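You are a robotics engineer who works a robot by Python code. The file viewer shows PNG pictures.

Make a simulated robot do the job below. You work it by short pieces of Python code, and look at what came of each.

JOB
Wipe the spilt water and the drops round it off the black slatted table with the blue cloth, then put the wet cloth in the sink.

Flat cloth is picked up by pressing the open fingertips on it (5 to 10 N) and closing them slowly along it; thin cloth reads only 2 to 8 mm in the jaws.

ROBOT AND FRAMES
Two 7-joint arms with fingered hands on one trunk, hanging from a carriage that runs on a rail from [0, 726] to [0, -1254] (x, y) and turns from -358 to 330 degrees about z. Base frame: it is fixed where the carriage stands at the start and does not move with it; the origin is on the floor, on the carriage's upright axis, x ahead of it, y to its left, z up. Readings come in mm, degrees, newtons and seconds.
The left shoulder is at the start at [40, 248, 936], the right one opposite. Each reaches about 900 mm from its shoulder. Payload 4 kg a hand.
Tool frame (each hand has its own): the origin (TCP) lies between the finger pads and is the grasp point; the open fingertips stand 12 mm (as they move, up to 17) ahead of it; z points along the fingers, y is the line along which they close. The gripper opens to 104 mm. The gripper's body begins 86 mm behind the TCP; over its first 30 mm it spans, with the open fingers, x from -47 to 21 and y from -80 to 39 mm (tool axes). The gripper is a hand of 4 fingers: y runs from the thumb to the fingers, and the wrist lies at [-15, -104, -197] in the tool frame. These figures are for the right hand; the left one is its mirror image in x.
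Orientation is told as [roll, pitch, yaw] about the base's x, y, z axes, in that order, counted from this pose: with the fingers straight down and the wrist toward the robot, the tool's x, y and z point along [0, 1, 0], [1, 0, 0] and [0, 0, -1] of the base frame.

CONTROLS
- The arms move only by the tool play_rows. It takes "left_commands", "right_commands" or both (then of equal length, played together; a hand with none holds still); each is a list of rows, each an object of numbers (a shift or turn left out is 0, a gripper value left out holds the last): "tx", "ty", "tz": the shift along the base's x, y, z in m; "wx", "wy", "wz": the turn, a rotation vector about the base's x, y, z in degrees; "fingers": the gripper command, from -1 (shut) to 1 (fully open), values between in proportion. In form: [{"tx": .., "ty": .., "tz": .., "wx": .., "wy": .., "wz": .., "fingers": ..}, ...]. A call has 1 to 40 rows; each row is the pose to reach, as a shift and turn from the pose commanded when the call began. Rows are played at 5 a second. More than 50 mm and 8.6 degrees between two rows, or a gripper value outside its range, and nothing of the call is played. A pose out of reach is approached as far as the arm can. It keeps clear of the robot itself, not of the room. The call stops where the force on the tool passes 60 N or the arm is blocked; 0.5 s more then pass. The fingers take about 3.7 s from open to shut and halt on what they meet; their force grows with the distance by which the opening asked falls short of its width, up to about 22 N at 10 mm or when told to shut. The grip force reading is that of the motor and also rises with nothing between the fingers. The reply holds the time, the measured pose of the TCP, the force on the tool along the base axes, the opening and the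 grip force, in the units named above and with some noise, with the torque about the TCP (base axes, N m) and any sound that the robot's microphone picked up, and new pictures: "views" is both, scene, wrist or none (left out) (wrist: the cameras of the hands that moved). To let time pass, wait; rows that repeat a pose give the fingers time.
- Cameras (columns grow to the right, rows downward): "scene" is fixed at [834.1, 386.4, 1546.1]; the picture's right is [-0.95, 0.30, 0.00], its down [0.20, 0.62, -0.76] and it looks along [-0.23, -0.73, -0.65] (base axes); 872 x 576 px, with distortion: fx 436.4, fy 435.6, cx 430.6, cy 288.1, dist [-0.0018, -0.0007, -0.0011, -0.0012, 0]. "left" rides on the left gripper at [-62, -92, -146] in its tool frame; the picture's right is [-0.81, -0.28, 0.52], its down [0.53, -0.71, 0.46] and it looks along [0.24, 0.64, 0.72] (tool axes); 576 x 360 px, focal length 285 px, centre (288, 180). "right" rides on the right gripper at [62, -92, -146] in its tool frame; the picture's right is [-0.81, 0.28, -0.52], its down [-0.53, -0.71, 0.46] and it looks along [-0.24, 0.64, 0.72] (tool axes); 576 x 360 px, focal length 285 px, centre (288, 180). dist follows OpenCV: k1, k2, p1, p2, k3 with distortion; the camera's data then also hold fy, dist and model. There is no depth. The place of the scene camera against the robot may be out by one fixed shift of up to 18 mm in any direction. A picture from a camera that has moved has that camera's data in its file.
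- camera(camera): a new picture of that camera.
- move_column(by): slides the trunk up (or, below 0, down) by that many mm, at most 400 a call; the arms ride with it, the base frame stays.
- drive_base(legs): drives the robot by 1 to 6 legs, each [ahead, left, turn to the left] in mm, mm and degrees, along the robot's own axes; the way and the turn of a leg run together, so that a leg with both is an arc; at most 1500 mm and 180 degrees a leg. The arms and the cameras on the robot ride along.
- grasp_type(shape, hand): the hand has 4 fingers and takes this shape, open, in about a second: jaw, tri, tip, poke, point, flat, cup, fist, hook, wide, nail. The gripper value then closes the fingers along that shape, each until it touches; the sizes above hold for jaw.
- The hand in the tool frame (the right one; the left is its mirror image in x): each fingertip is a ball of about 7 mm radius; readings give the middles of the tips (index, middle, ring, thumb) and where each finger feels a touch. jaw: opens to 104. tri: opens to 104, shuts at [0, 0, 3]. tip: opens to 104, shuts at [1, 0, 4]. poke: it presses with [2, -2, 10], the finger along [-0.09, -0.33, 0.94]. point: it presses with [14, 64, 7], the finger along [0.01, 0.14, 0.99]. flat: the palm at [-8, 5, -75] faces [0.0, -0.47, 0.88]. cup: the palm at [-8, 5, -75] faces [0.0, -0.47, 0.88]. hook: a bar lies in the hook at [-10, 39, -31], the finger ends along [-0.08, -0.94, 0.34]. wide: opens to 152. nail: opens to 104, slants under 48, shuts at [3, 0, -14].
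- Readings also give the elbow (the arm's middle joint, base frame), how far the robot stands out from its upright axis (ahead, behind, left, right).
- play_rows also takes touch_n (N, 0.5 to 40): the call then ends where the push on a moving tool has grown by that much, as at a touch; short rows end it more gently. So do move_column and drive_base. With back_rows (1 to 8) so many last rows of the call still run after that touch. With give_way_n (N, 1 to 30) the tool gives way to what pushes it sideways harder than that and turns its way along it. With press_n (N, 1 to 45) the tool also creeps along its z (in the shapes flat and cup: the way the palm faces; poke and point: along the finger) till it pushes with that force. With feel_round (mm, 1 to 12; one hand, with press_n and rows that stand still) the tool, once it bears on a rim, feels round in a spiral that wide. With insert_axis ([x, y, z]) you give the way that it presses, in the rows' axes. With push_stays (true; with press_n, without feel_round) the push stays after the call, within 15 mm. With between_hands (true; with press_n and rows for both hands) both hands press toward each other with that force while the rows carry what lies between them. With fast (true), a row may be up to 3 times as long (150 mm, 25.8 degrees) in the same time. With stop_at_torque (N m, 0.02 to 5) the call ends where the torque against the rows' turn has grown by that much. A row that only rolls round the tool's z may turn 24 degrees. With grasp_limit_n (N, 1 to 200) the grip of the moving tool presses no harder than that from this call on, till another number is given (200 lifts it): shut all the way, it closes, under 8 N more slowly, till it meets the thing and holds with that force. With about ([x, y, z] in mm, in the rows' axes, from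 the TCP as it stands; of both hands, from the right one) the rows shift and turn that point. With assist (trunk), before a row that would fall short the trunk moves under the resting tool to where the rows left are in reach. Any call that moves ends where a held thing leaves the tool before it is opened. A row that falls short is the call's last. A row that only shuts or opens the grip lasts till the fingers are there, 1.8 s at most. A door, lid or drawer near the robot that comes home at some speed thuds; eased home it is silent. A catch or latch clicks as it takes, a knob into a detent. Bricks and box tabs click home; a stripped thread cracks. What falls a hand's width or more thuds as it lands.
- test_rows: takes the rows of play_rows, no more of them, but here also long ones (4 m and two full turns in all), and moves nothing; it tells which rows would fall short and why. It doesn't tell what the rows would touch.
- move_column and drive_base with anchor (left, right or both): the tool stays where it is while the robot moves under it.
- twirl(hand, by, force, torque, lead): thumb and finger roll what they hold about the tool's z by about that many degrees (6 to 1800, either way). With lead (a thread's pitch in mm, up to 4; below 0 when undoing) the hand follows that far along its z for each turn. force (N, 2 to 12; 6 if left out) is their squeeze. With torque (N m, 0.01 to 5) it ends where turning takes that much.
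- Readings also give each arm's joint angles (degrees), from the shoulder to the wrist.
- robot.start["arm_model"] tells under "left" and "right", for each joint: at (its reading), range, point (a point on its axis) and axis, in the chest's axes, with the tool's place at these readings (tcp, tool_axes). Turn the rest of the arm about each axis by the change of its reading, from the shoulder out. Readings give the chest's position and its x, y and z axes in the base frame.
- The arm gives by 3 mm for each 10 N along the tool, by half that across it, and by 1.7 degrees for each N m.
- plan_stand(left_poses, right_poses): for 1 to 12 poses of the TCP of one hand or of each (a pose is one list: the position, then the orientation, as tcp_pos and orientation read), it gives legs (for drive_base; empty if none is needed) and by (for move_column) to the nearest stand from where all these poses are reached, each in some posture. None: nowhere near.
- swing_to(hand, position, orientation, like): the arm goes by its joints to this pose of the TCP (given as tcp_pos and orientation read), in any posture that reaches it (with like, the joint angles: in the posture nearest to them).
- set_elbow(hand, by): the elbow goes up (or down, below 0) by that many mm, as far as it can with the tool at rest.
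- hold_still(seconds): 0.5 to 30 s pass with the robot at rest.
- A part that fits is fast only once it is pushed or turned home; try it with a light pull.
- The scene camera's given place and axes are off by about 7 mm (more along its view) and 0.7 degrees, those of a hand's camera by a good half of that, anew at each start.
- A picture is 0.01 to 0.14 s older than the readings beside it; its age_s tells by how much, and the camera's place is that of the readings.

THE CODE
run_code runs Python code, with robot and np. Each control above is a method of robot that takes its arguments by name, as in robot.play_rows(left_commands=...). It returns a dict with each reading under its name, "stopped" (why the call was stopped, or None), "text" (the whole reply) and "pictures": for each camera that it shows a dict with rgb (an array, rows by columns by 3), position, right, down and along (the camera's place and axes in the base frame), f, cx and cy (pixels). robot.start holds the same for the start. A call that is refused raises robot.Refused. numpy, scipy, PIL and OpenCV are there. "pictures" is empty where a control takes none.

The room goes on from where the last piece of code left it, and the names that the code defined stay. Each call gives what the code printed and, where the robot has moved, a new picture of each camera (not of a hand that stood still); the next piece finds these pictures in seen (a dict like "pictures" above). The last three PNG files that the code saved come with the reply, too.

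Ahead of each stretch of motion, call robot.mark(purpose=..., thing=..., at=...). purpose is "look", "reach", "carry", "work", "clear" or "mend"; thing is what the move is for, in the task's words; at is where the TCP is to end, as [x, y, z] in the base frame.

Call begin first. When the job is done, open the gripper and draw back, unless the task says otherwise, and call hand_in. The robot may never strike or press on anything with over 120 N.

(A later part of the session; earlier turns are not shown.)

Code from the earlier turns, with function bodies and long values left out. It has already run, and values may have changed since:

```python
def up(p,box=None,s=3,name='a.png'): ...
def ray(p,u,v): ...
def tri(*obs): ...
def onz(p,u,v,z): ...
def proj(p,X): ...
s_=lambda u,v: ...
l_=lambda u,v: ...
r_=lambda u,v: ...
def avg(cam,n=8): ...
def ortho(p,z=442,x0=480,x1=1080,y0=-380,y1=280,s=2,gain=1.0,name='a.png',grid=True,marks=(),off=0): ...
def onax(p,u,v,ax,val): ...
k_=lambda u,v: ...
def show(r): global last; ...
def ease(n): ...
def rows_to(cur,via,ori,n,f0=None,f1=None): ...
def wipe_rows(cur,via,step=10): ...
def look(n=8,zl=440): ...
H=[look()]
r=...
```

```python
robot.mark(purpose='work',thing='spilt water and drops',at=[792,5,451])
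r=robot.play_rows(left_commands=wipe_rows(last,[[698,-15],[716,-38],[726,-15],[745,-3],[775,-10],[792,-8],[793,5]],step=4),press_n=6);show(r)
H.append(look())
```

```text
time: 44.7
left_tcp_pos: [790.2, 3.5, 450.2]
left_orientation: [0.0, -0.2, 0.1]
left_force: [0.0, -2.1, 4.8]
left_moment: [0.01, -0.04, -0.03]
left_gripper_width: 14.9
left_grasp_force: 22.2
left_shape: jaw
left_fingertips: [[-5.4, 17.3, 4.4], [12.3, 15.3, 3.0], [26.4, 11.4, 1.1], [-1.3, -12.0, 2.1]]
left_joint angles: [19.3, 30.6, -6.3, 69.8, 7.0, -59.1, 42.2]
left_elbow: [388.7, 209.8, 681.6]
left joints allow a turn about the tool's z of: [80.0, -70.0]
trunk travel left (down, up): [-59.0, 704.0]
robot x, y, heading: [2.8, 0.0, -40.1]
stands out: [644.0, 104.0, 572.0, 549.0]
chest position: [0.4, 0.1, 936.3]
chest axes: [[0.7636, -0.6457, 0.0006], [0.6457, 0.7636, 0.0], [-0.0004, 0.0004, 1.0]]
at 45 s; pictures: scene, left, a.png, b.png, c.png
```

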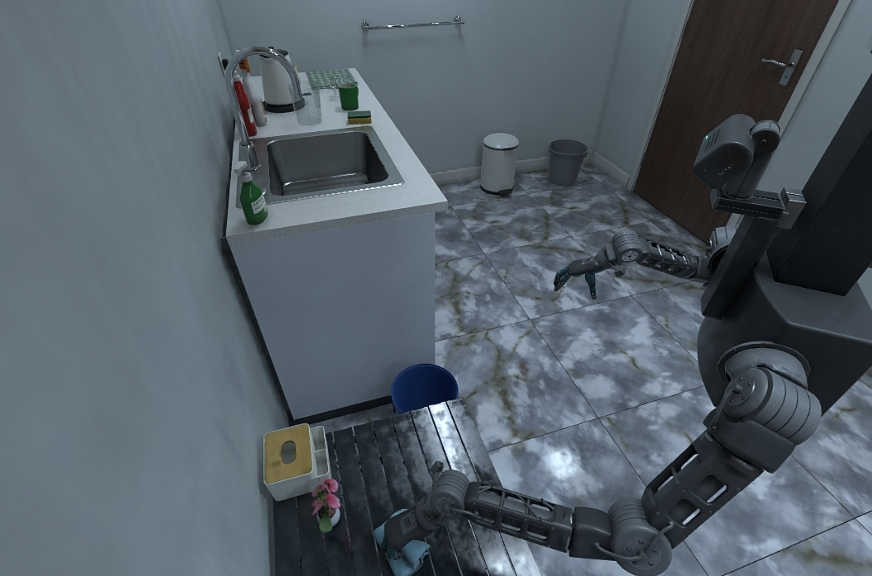

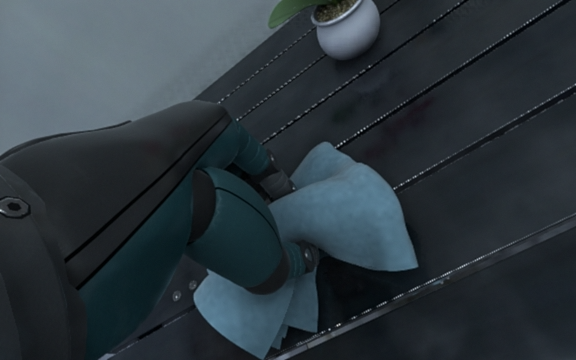

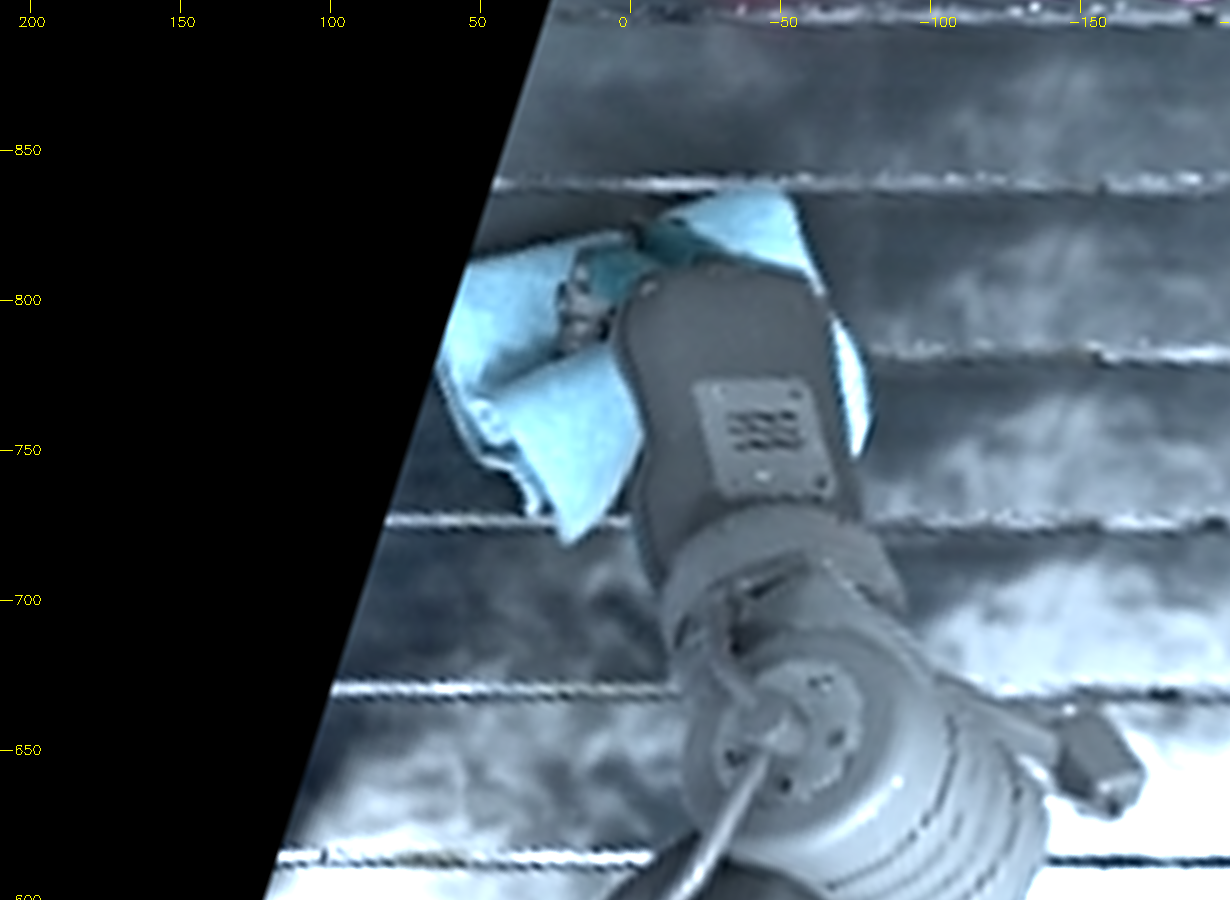

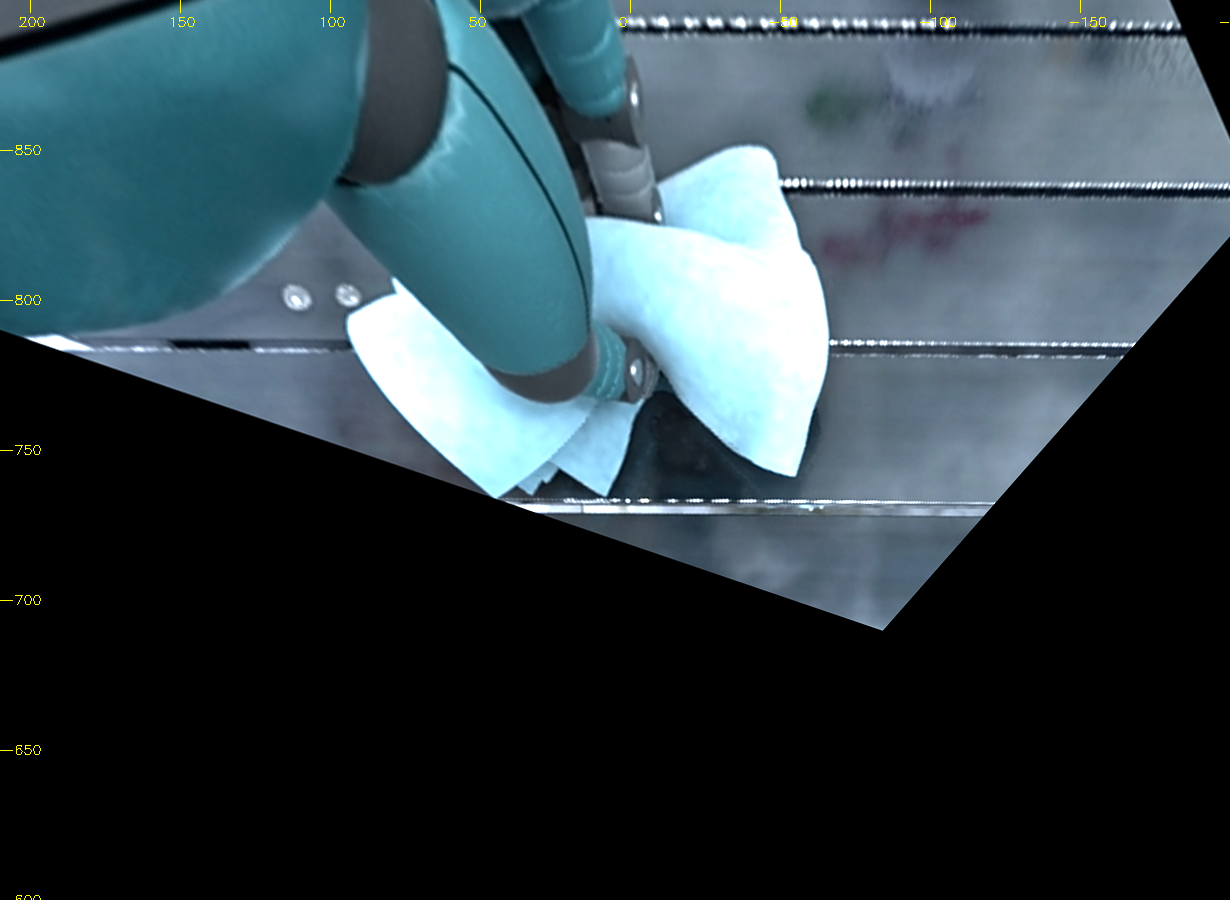

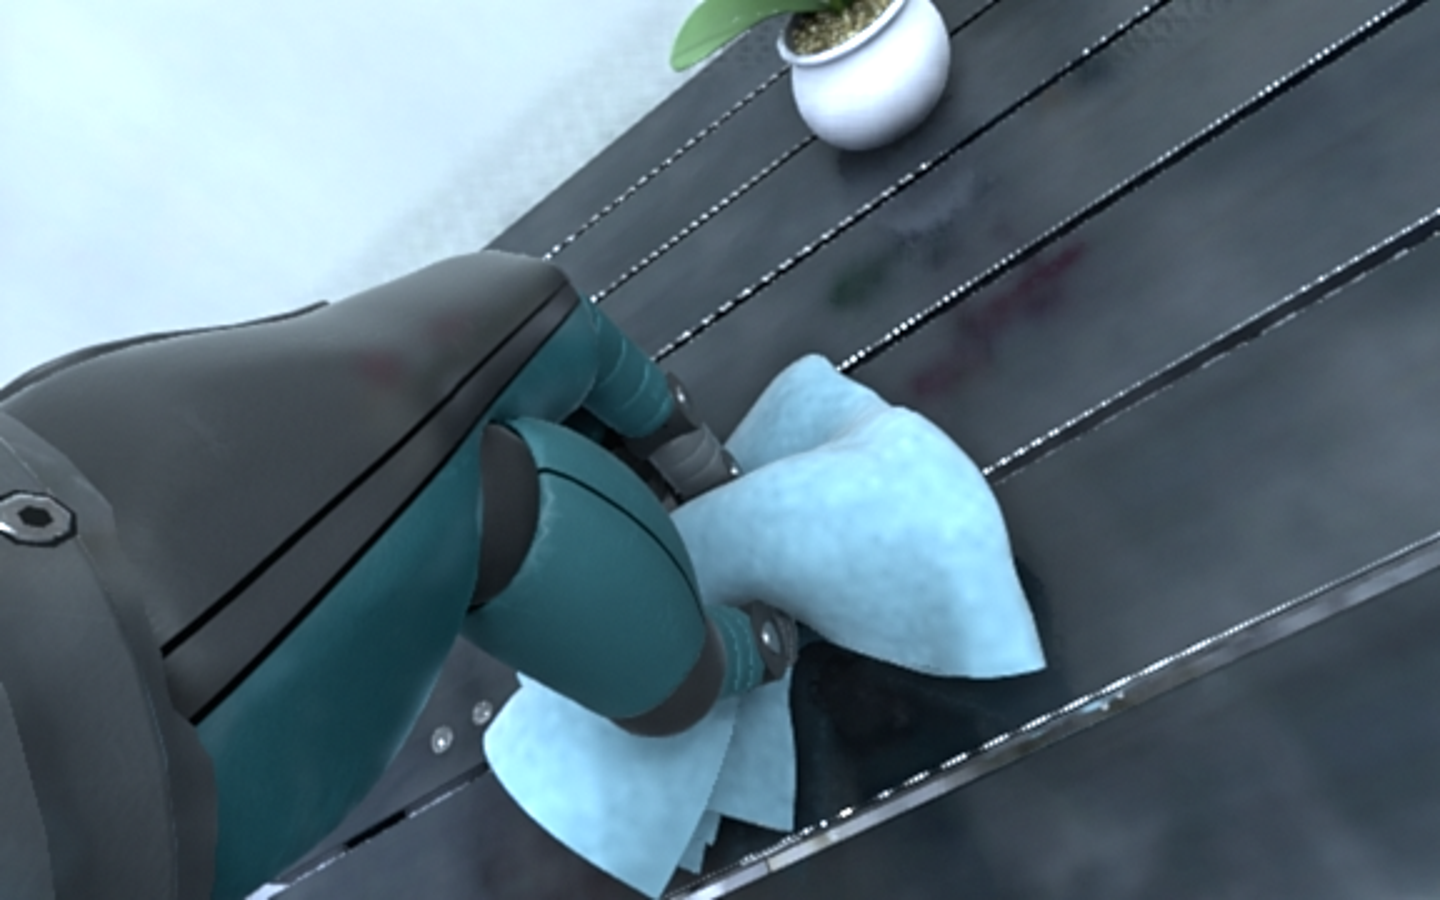

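```python
robot.mark(purpose='work',thing='drops round the spilt water',at=[792,132,451])
r=robot.play_rows(left_commands=wipe_rows(last,[[794,50],[792,132]],step=5),press_n=6);show(r)
H.append(look())
```

```text
time: 50.6
left_tcp_pos: [793.0, 131.7, 450.2]
left_orientation: [-0.2, -0.3, 0.0]
left_force: [-0.4, -2.0, 5.9]
left_moment: [0.01, -0.06, -0.02]
left_gripper_width: 14.9
left_grasp_force: 22.2
left_shape: jaw
left_fingertips: [[-5.4, 17.3, 4.4], [12.3, 15.3, 3.0], [26.4, 11.4, 1.1], [-1.3, -12.0, 2.1]]
left_joint angles: [5.0, 40.3, 4.0, 75.0, 19.4, -53.6, 34.9]
left_elbow: [368.5, 291.1, 692.1]
left joints allow a turn about the tool's z of: [80.0, -90.0]
trunk travel left (down, up): [-59.0, 704.0]
robot x, y, heading: [2.8, 0.0, -40.1]
stands out: [563.0, 104.0, 671.0, 549.0]
chest position: [0.6, 0.2, 936.4]
chest axes: [[0.7636, -0.6457, 0.0007], [0.6457, 0.7636, 0.0001], [-0.0006, 0.0003, 1.0]]
at 51 s; pictures: scene, left, a.png, b.png, c.png
```

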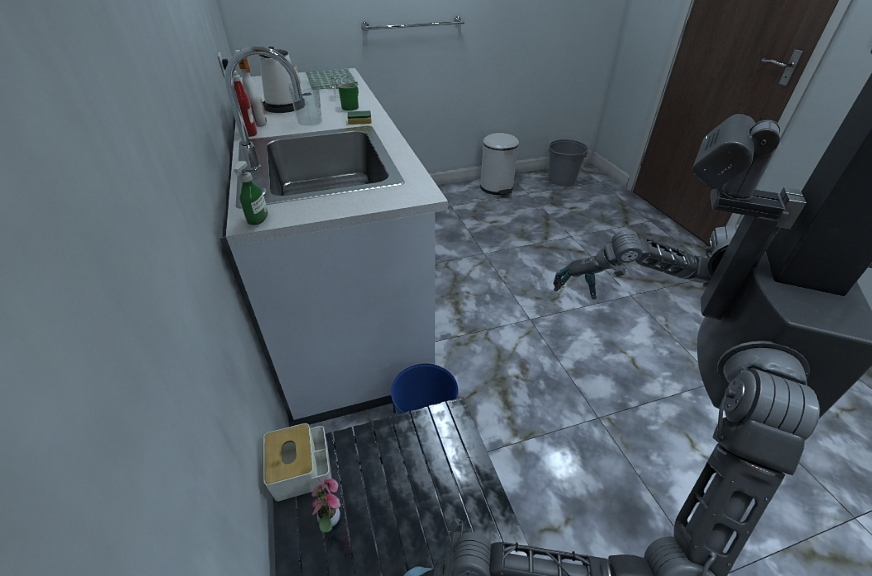

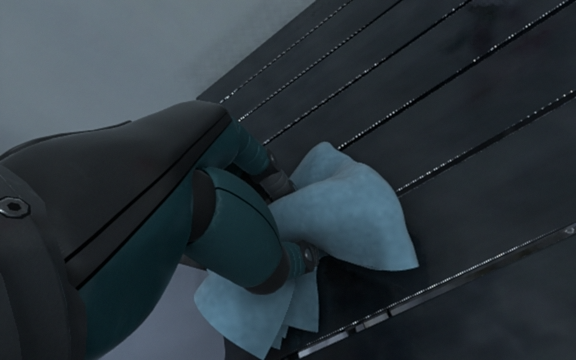

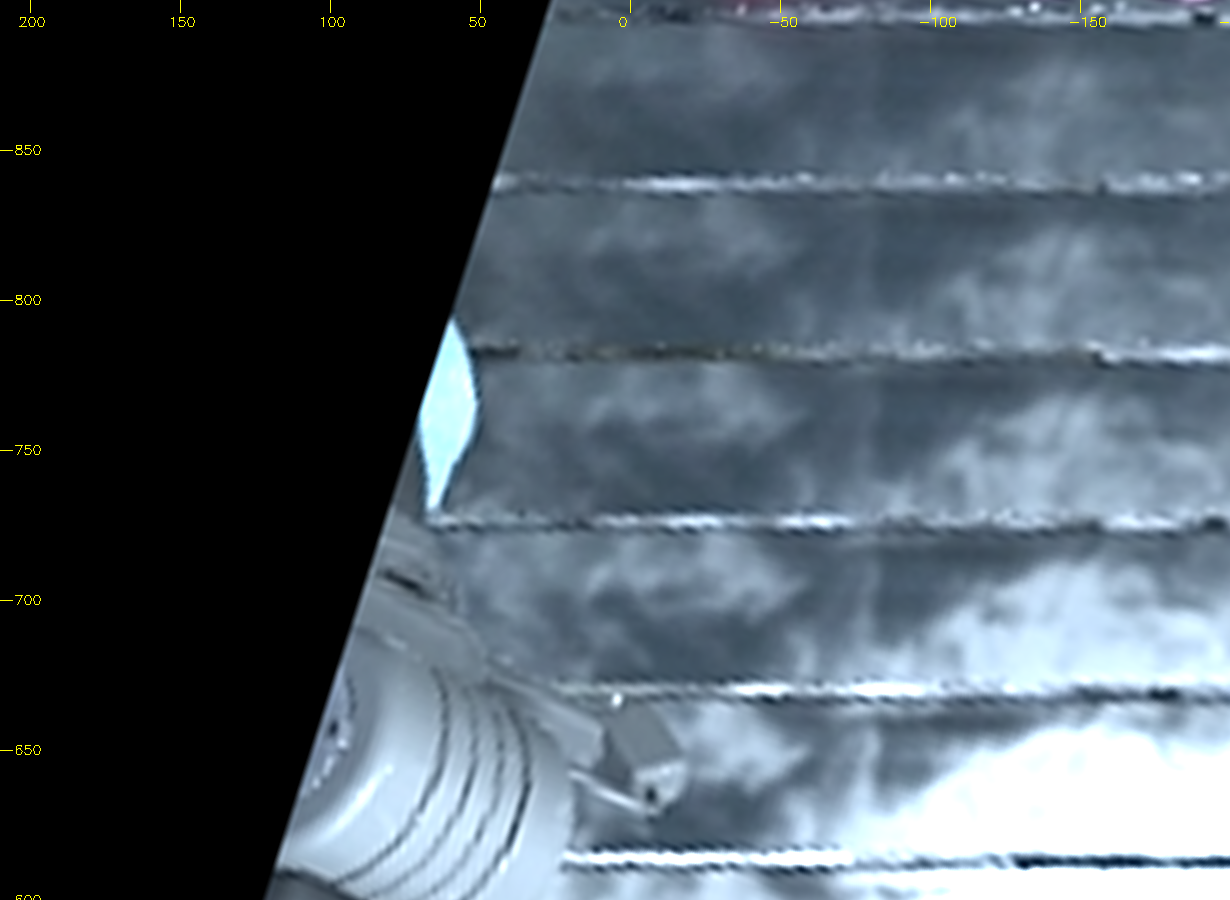

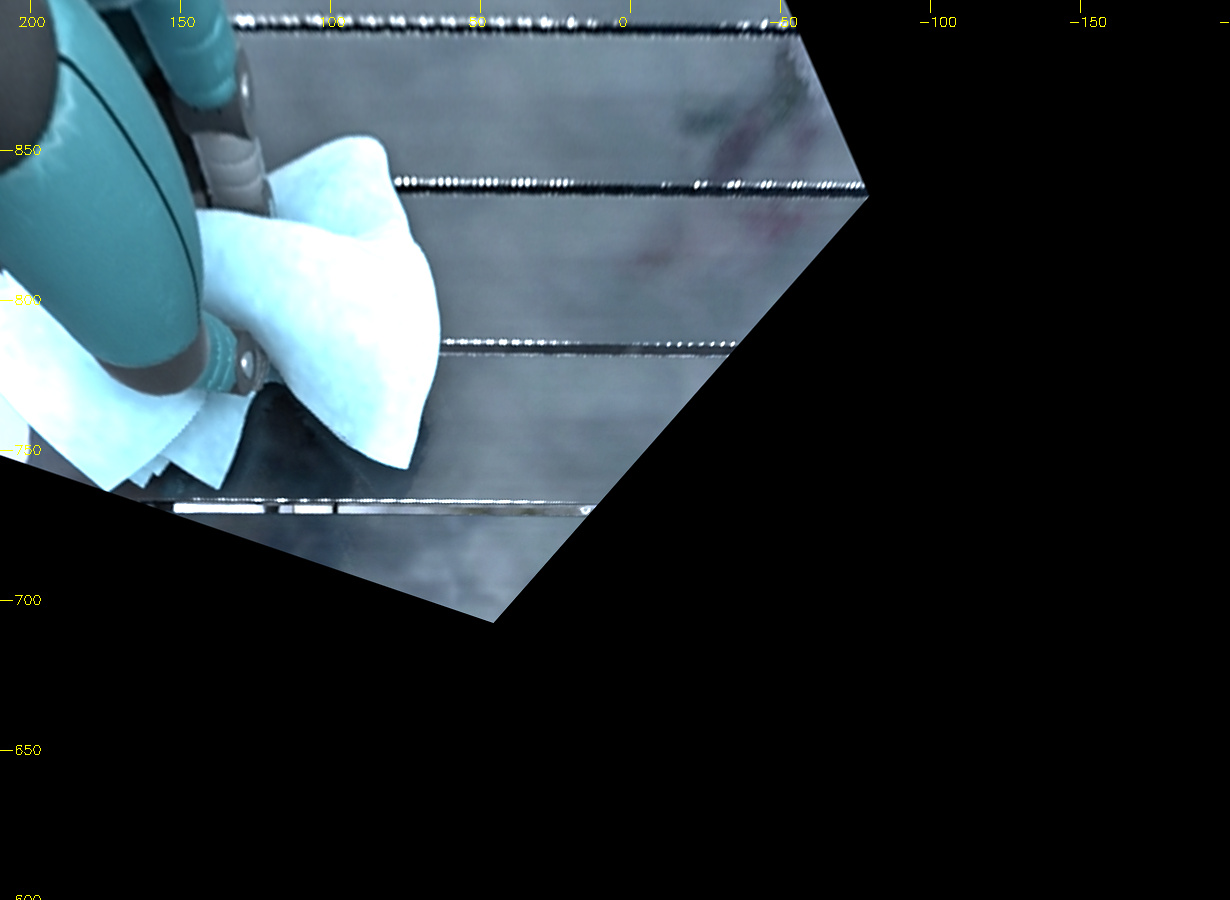

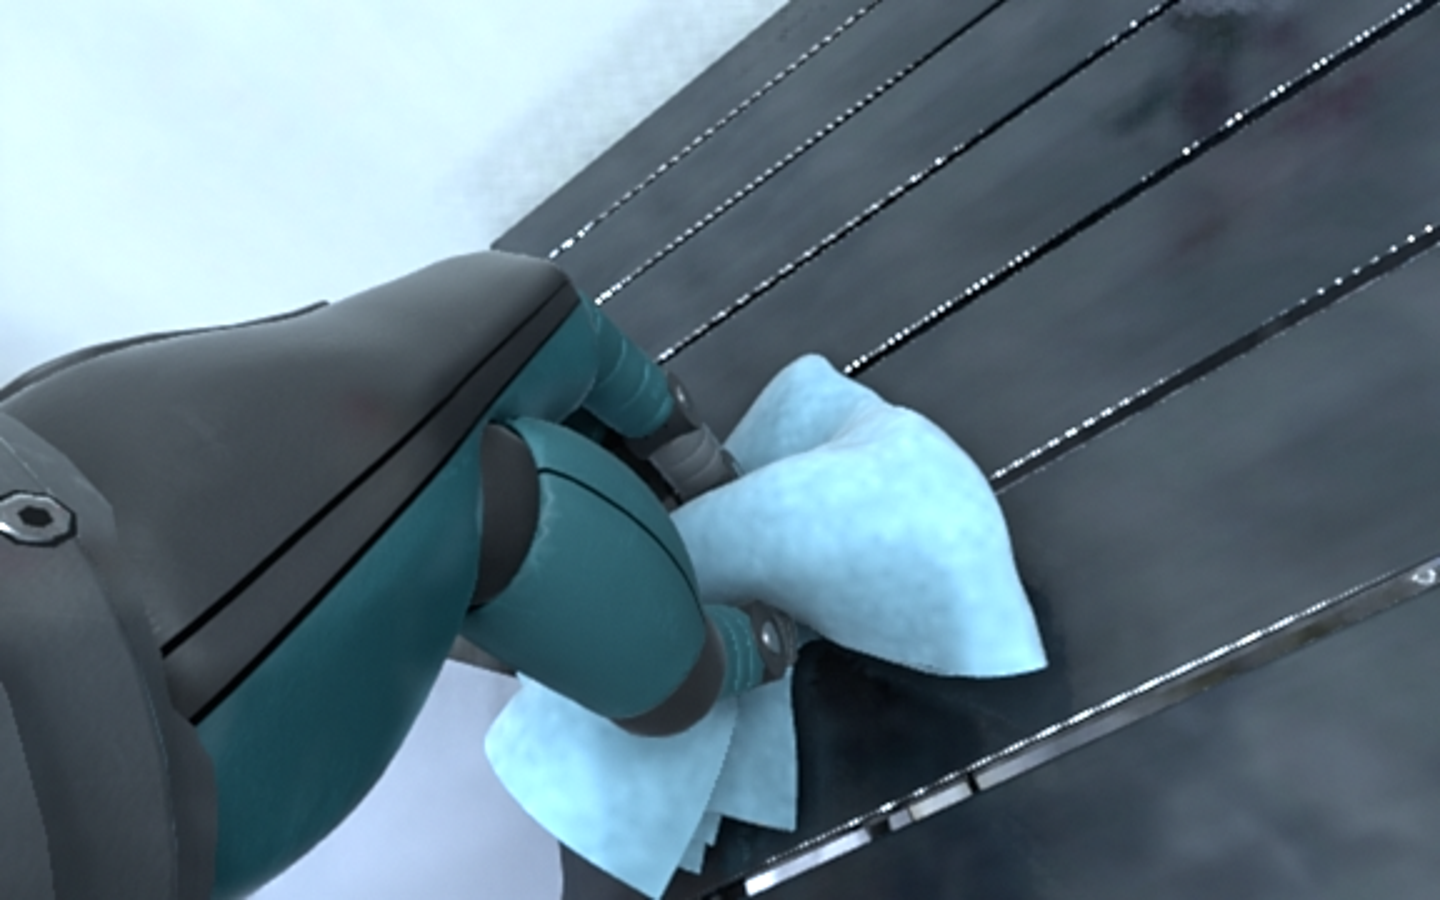

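```python
def zoom(p,box,s,name,g=2.5):
    q=dict(p);q['rgb']=np.clip(np.asarray(p['rgb'],float)*g,0,255);up(q,box,s,name)
zoom(H[-1][1],(476,200,576,280),12,'a.png')
zoom(H[-2][1],(280,230,530,360),6,'b.png')
zoom(H[-3][1],(320,80,440,170),11,'c.png')
```

```text
at 51 s; pictures: a.png, b.png, c.png
```

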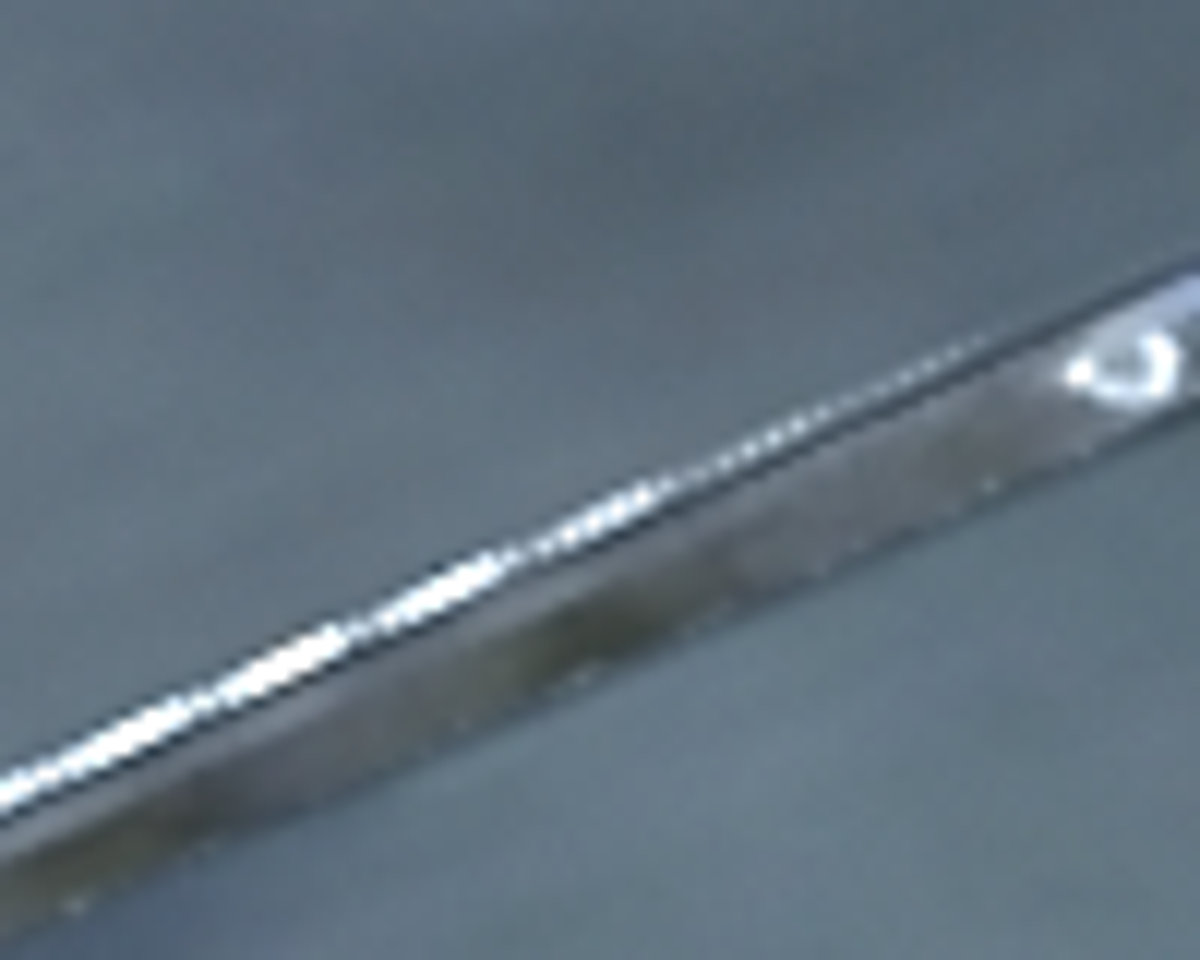

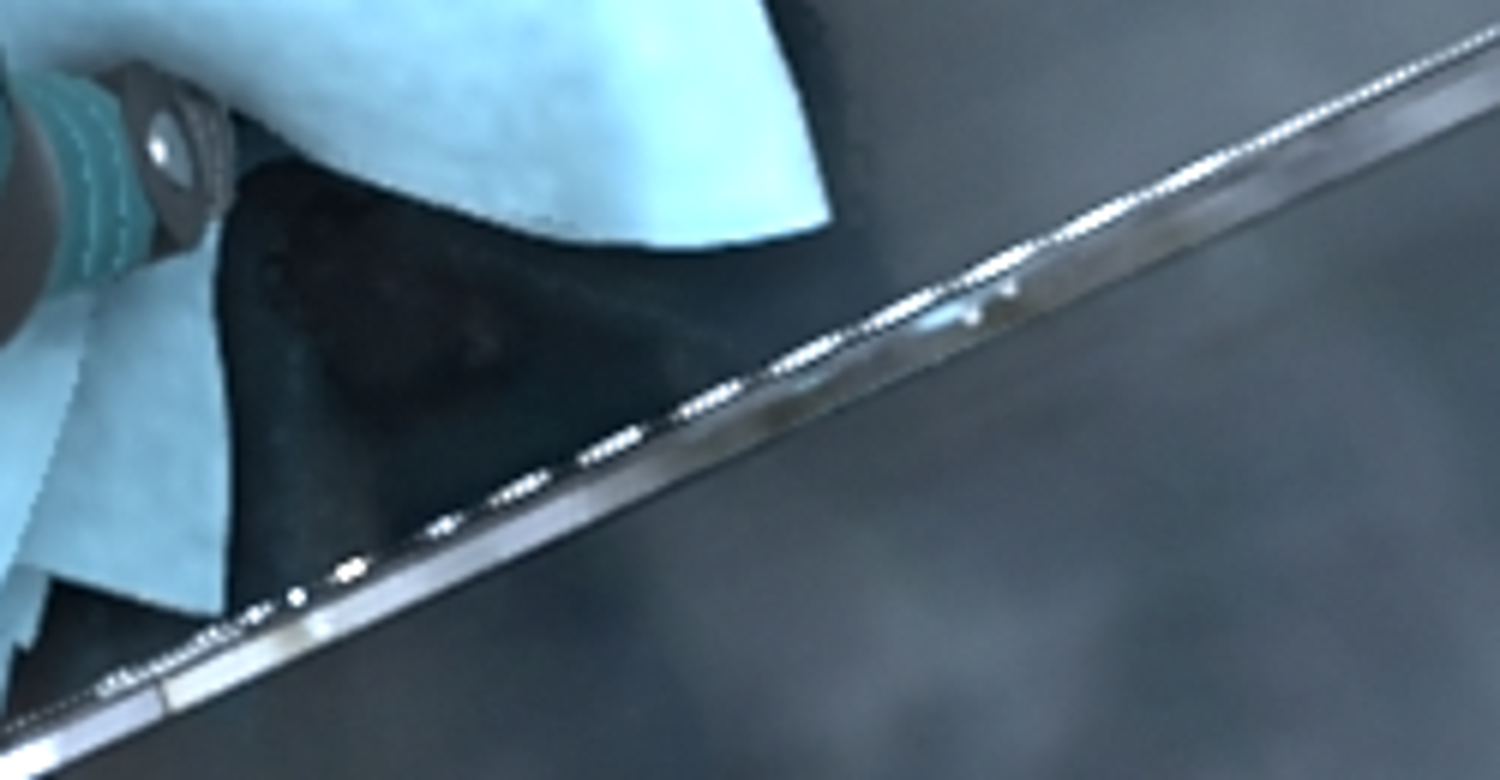

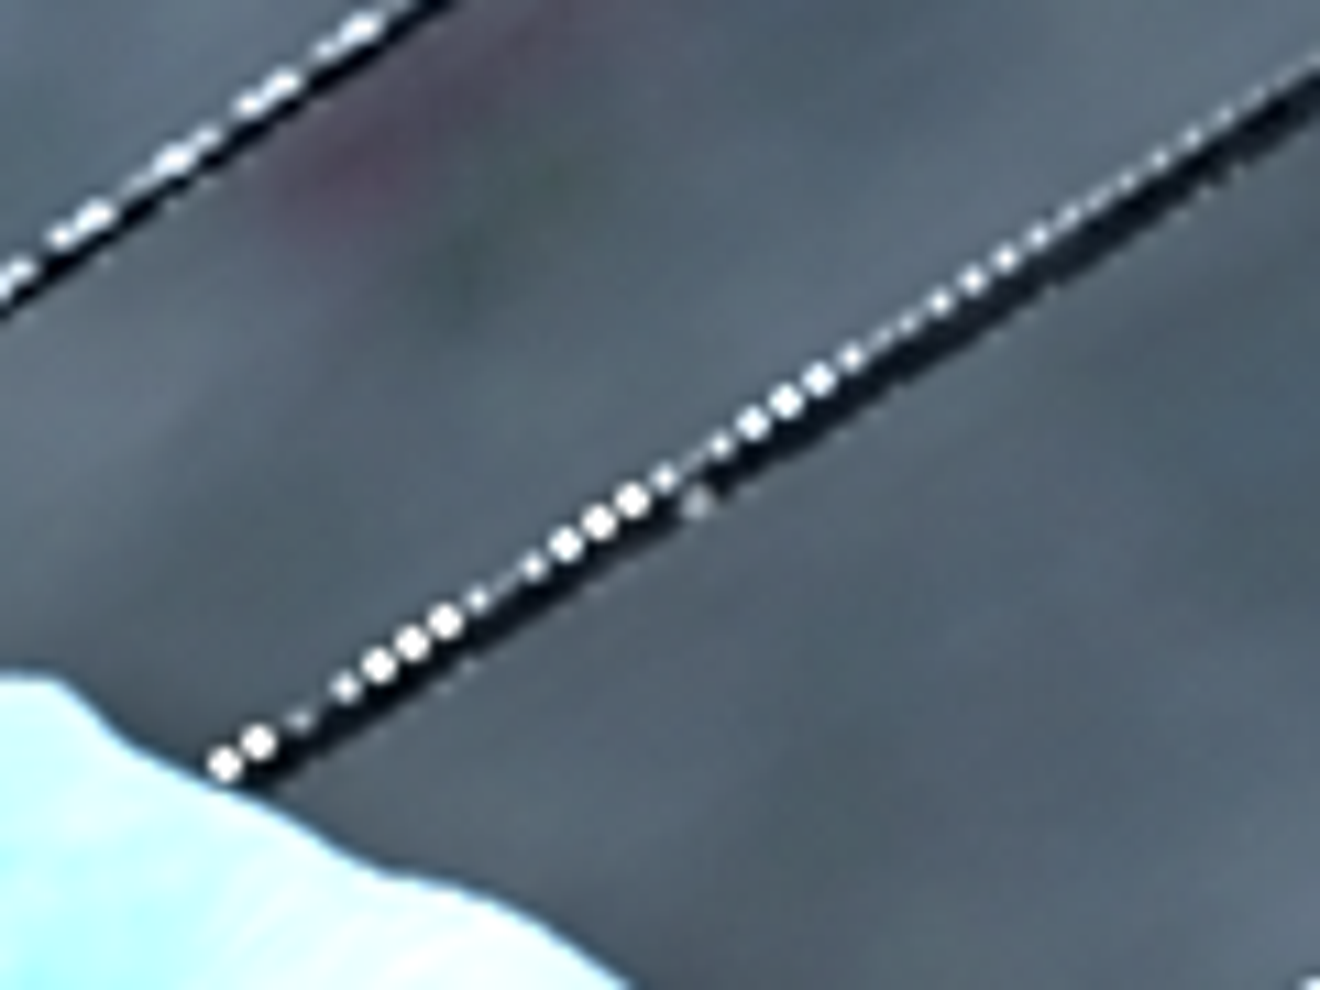

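```python
print(tri((H[-1][1],476+1125/12,200+372/12),(H[-2][1],280+318/6,230+628/6)), tri((H[-3][1],320+697/11,80+503/11),(H[-2][1],280+972/6,230+315/6)))
robot.mark(purpose='work',thing='drops round the spilt water',at=[722,112,451])
r=robot.play_rows(left_commands=wipe_rows(last,[[765,132],[735,125],[720,110]],step=7),press_n=6);show(r)
H.append(look())
```

```text
(array([734.1,   7.7, 419.2]), [0.3, 0.3]) (array([732.5, -61.9, 427.6]), [1.6, 1.6])
time: 53.9
left_tcp_pos: [721.7, 114.5, 449.7]
left_orientation: [0.2, -0.6, 0.1]
left_force: [1.3, 1.8, 7.0]
left_moment: [0.06, -0.1, -0.04]
left_gripper_width: 14.9
left_grasp_force: 22.0
left_shape: jaw
left_fingertips: [[-4.8, 16.1, 4.1], [12.4, 15.3, 4.0], [26.4, 11.4, 1.1], [-1.3, -12.0, 2.1]]
left_joint angles: [-7.3, 37.0, 7.2, 92.0, 12.8, -59.3, 42.9]
left_elbow: [317.3, 318.8, 677.0]
left joints allow a turn about the tool's z of: [130.0, -140.0]
trunk travel left (down, up): [-59.0, 704.0]
robot x, y, heading: [2.8, 0.0, -40.1]
stands out: [520.0, 104.0, 611.0, 547.0]
chest position: [0.2, -0.5, 936.8]
chest axes: [[0.7636, -0.6457, 0.0003], [0.6457, 0.7636, 0.001], [-0.0008, -0.0006, 1.0]]
at 54 s; pictures: scene, left, a.png, b.png, c.png
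```

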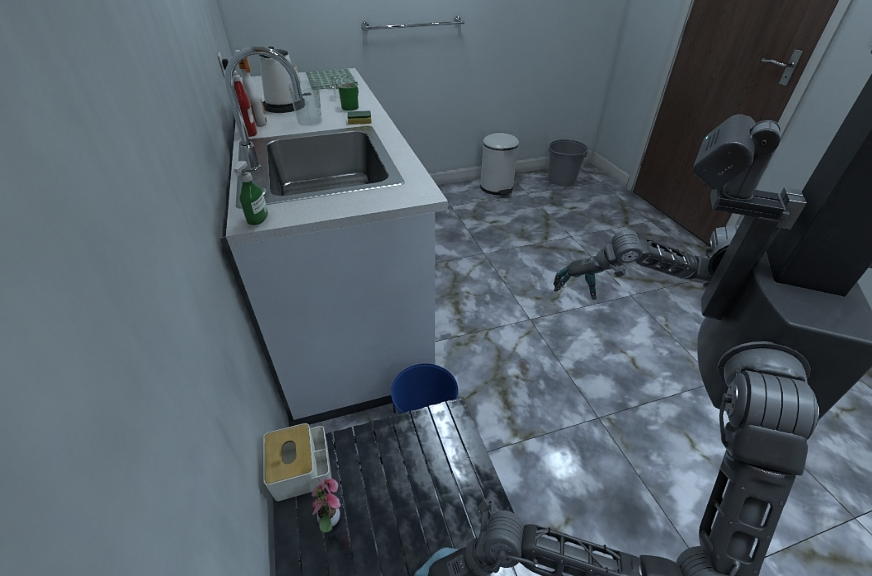

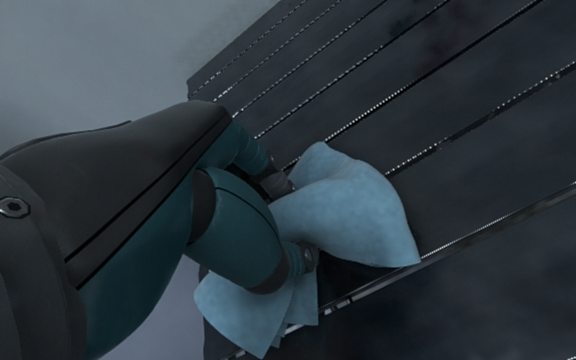

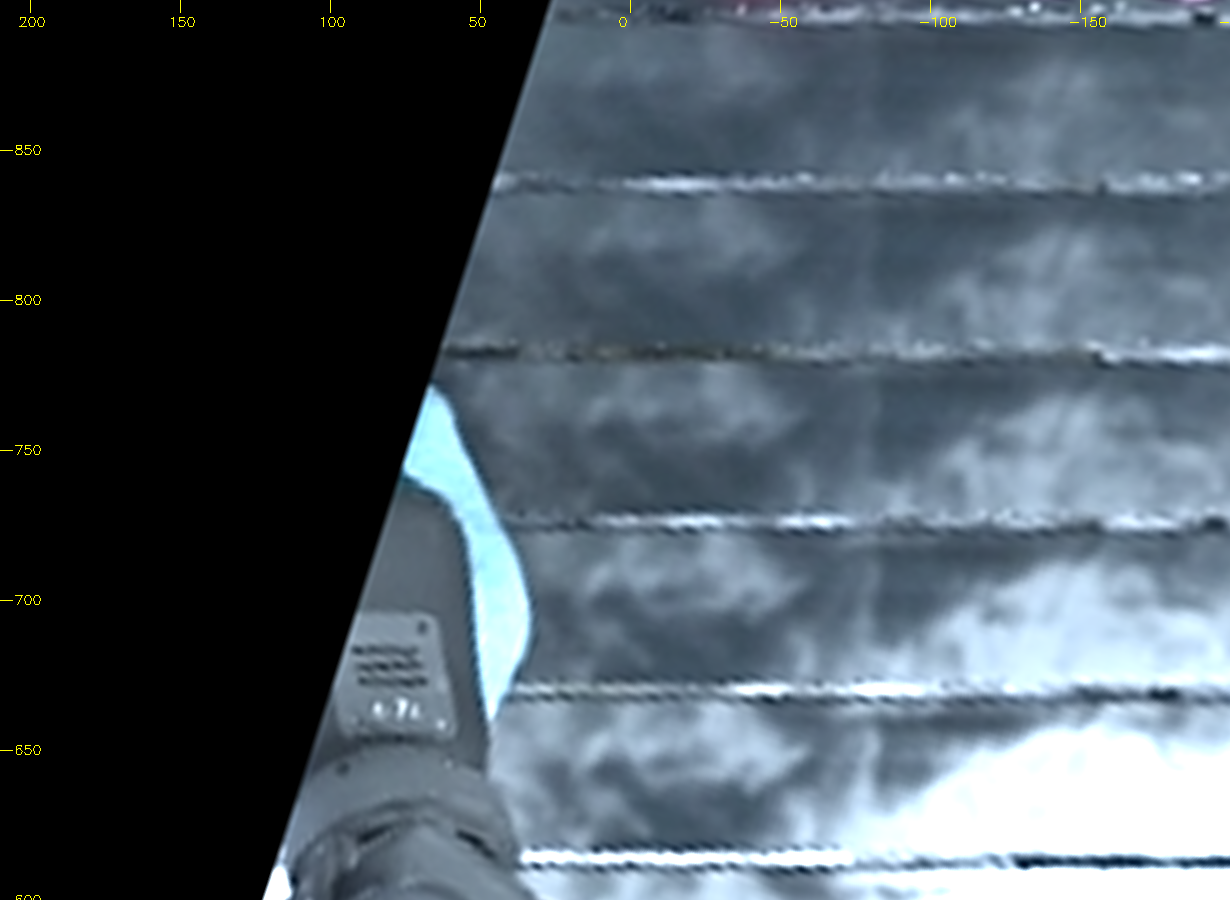

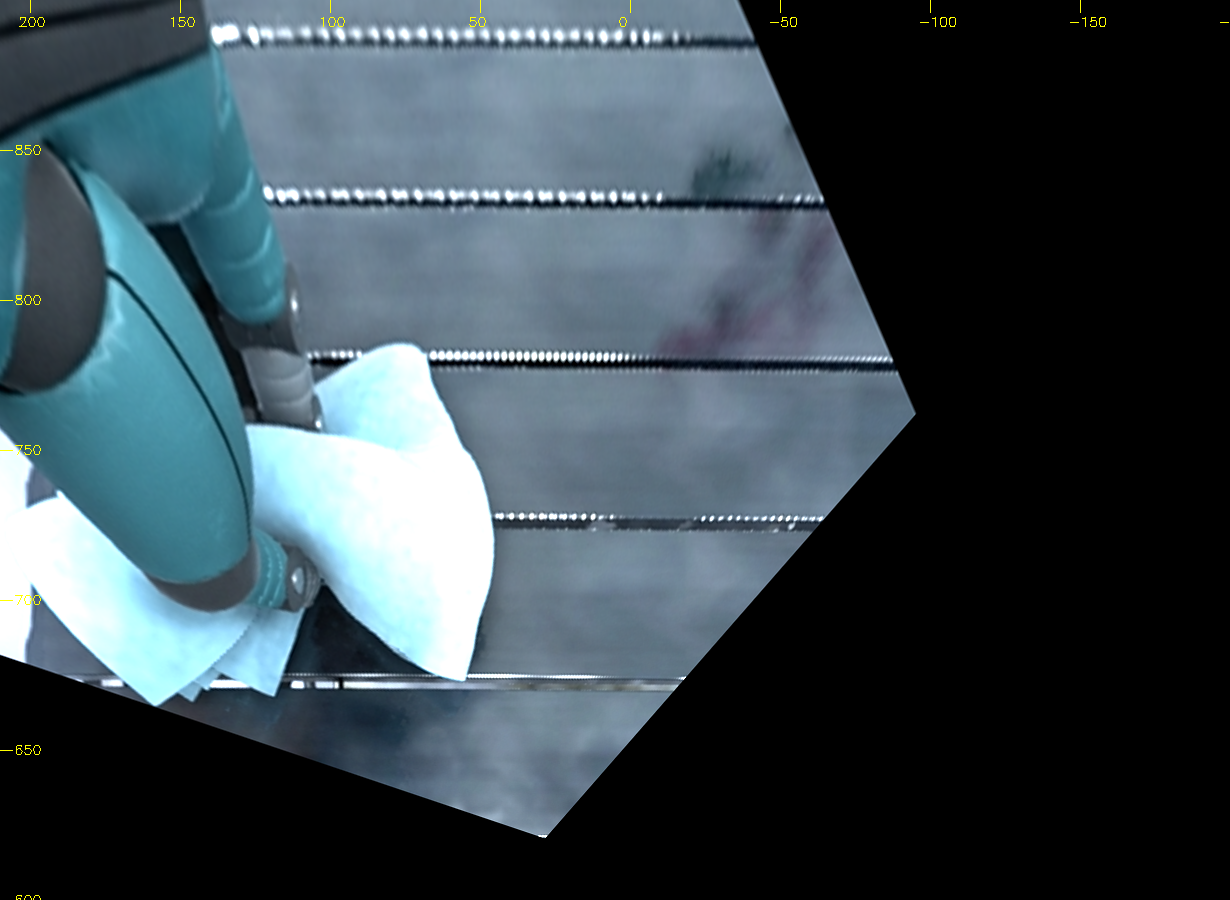

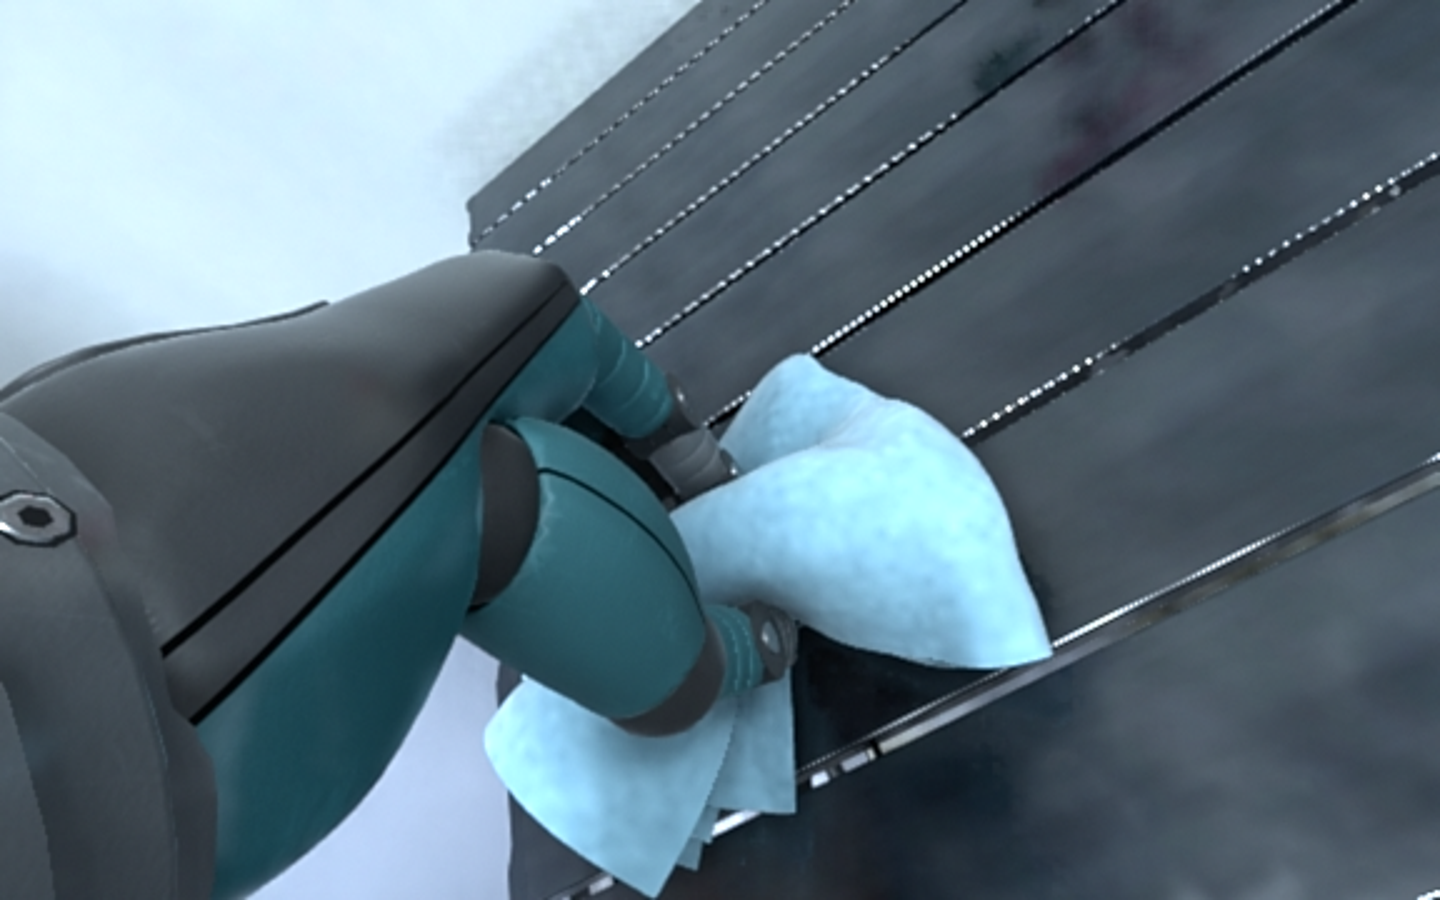

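```python
zoom(H[-1][1],(400,40,576,170),8,'d.png')
robot.mark(purpose='work',thing='spilt water and drops',at=[719,-88,450])
v=np.r_[4,8,10,10,10,9,7,6,np.full(30,4.4),3,1.5];s=np.cumsum(v)/v.sum()*0.200
rows=[dict(tx=-0.001*min(1,i/4),ty=-float(q)) for i,q in enumerate(s)]
r=robot.play_rows(left_commands=rows,press_n=10);show(r)
H.append(look())
```

```text
time: 62.2
left_tcp_pos: [721.1, -86.2, 448.5]
left_orientation: [0.2, -0.6, 0.2]
left_force: [-0.7, 4.3, 10.4]
left_moment: [0.11, -0.17, 0.07]
left_gripper_width: 15.2
left_grasp_force: 22.1
left_shape: jaw
left_fingertips: [[-4.8, 16.1, 4.1], [12.0, 15.9, 3.5], [26.4, 11.4, 1.1], [-1.3, -12.0, 2.1]]
left_joint angles: [17.8, 20.7, -10.0, 77.9, -5.5, -67.2, 50.2]
left_elbow: [355.1, 170.6, 655.9]
left joints allow a turn about the tool's z of: [110.0, -80.0]
trunk travel left (down, up): [-59.0, 704.0]
robot x, y, heading: [2.8, 0.0, -40.1]
stands out: [648.0, 104.0, 458.0, 547.0]
chest position: [0.1, -0.5, 936.8]
chest axes: [[0.7636, -0.6457, 0.0003], [0.6457, 0.7636, 0.0009], [-0.0008, -0.0005, 1.0]]
at 62 s; pictures: scene, left, a.png, b.png, c.png
```

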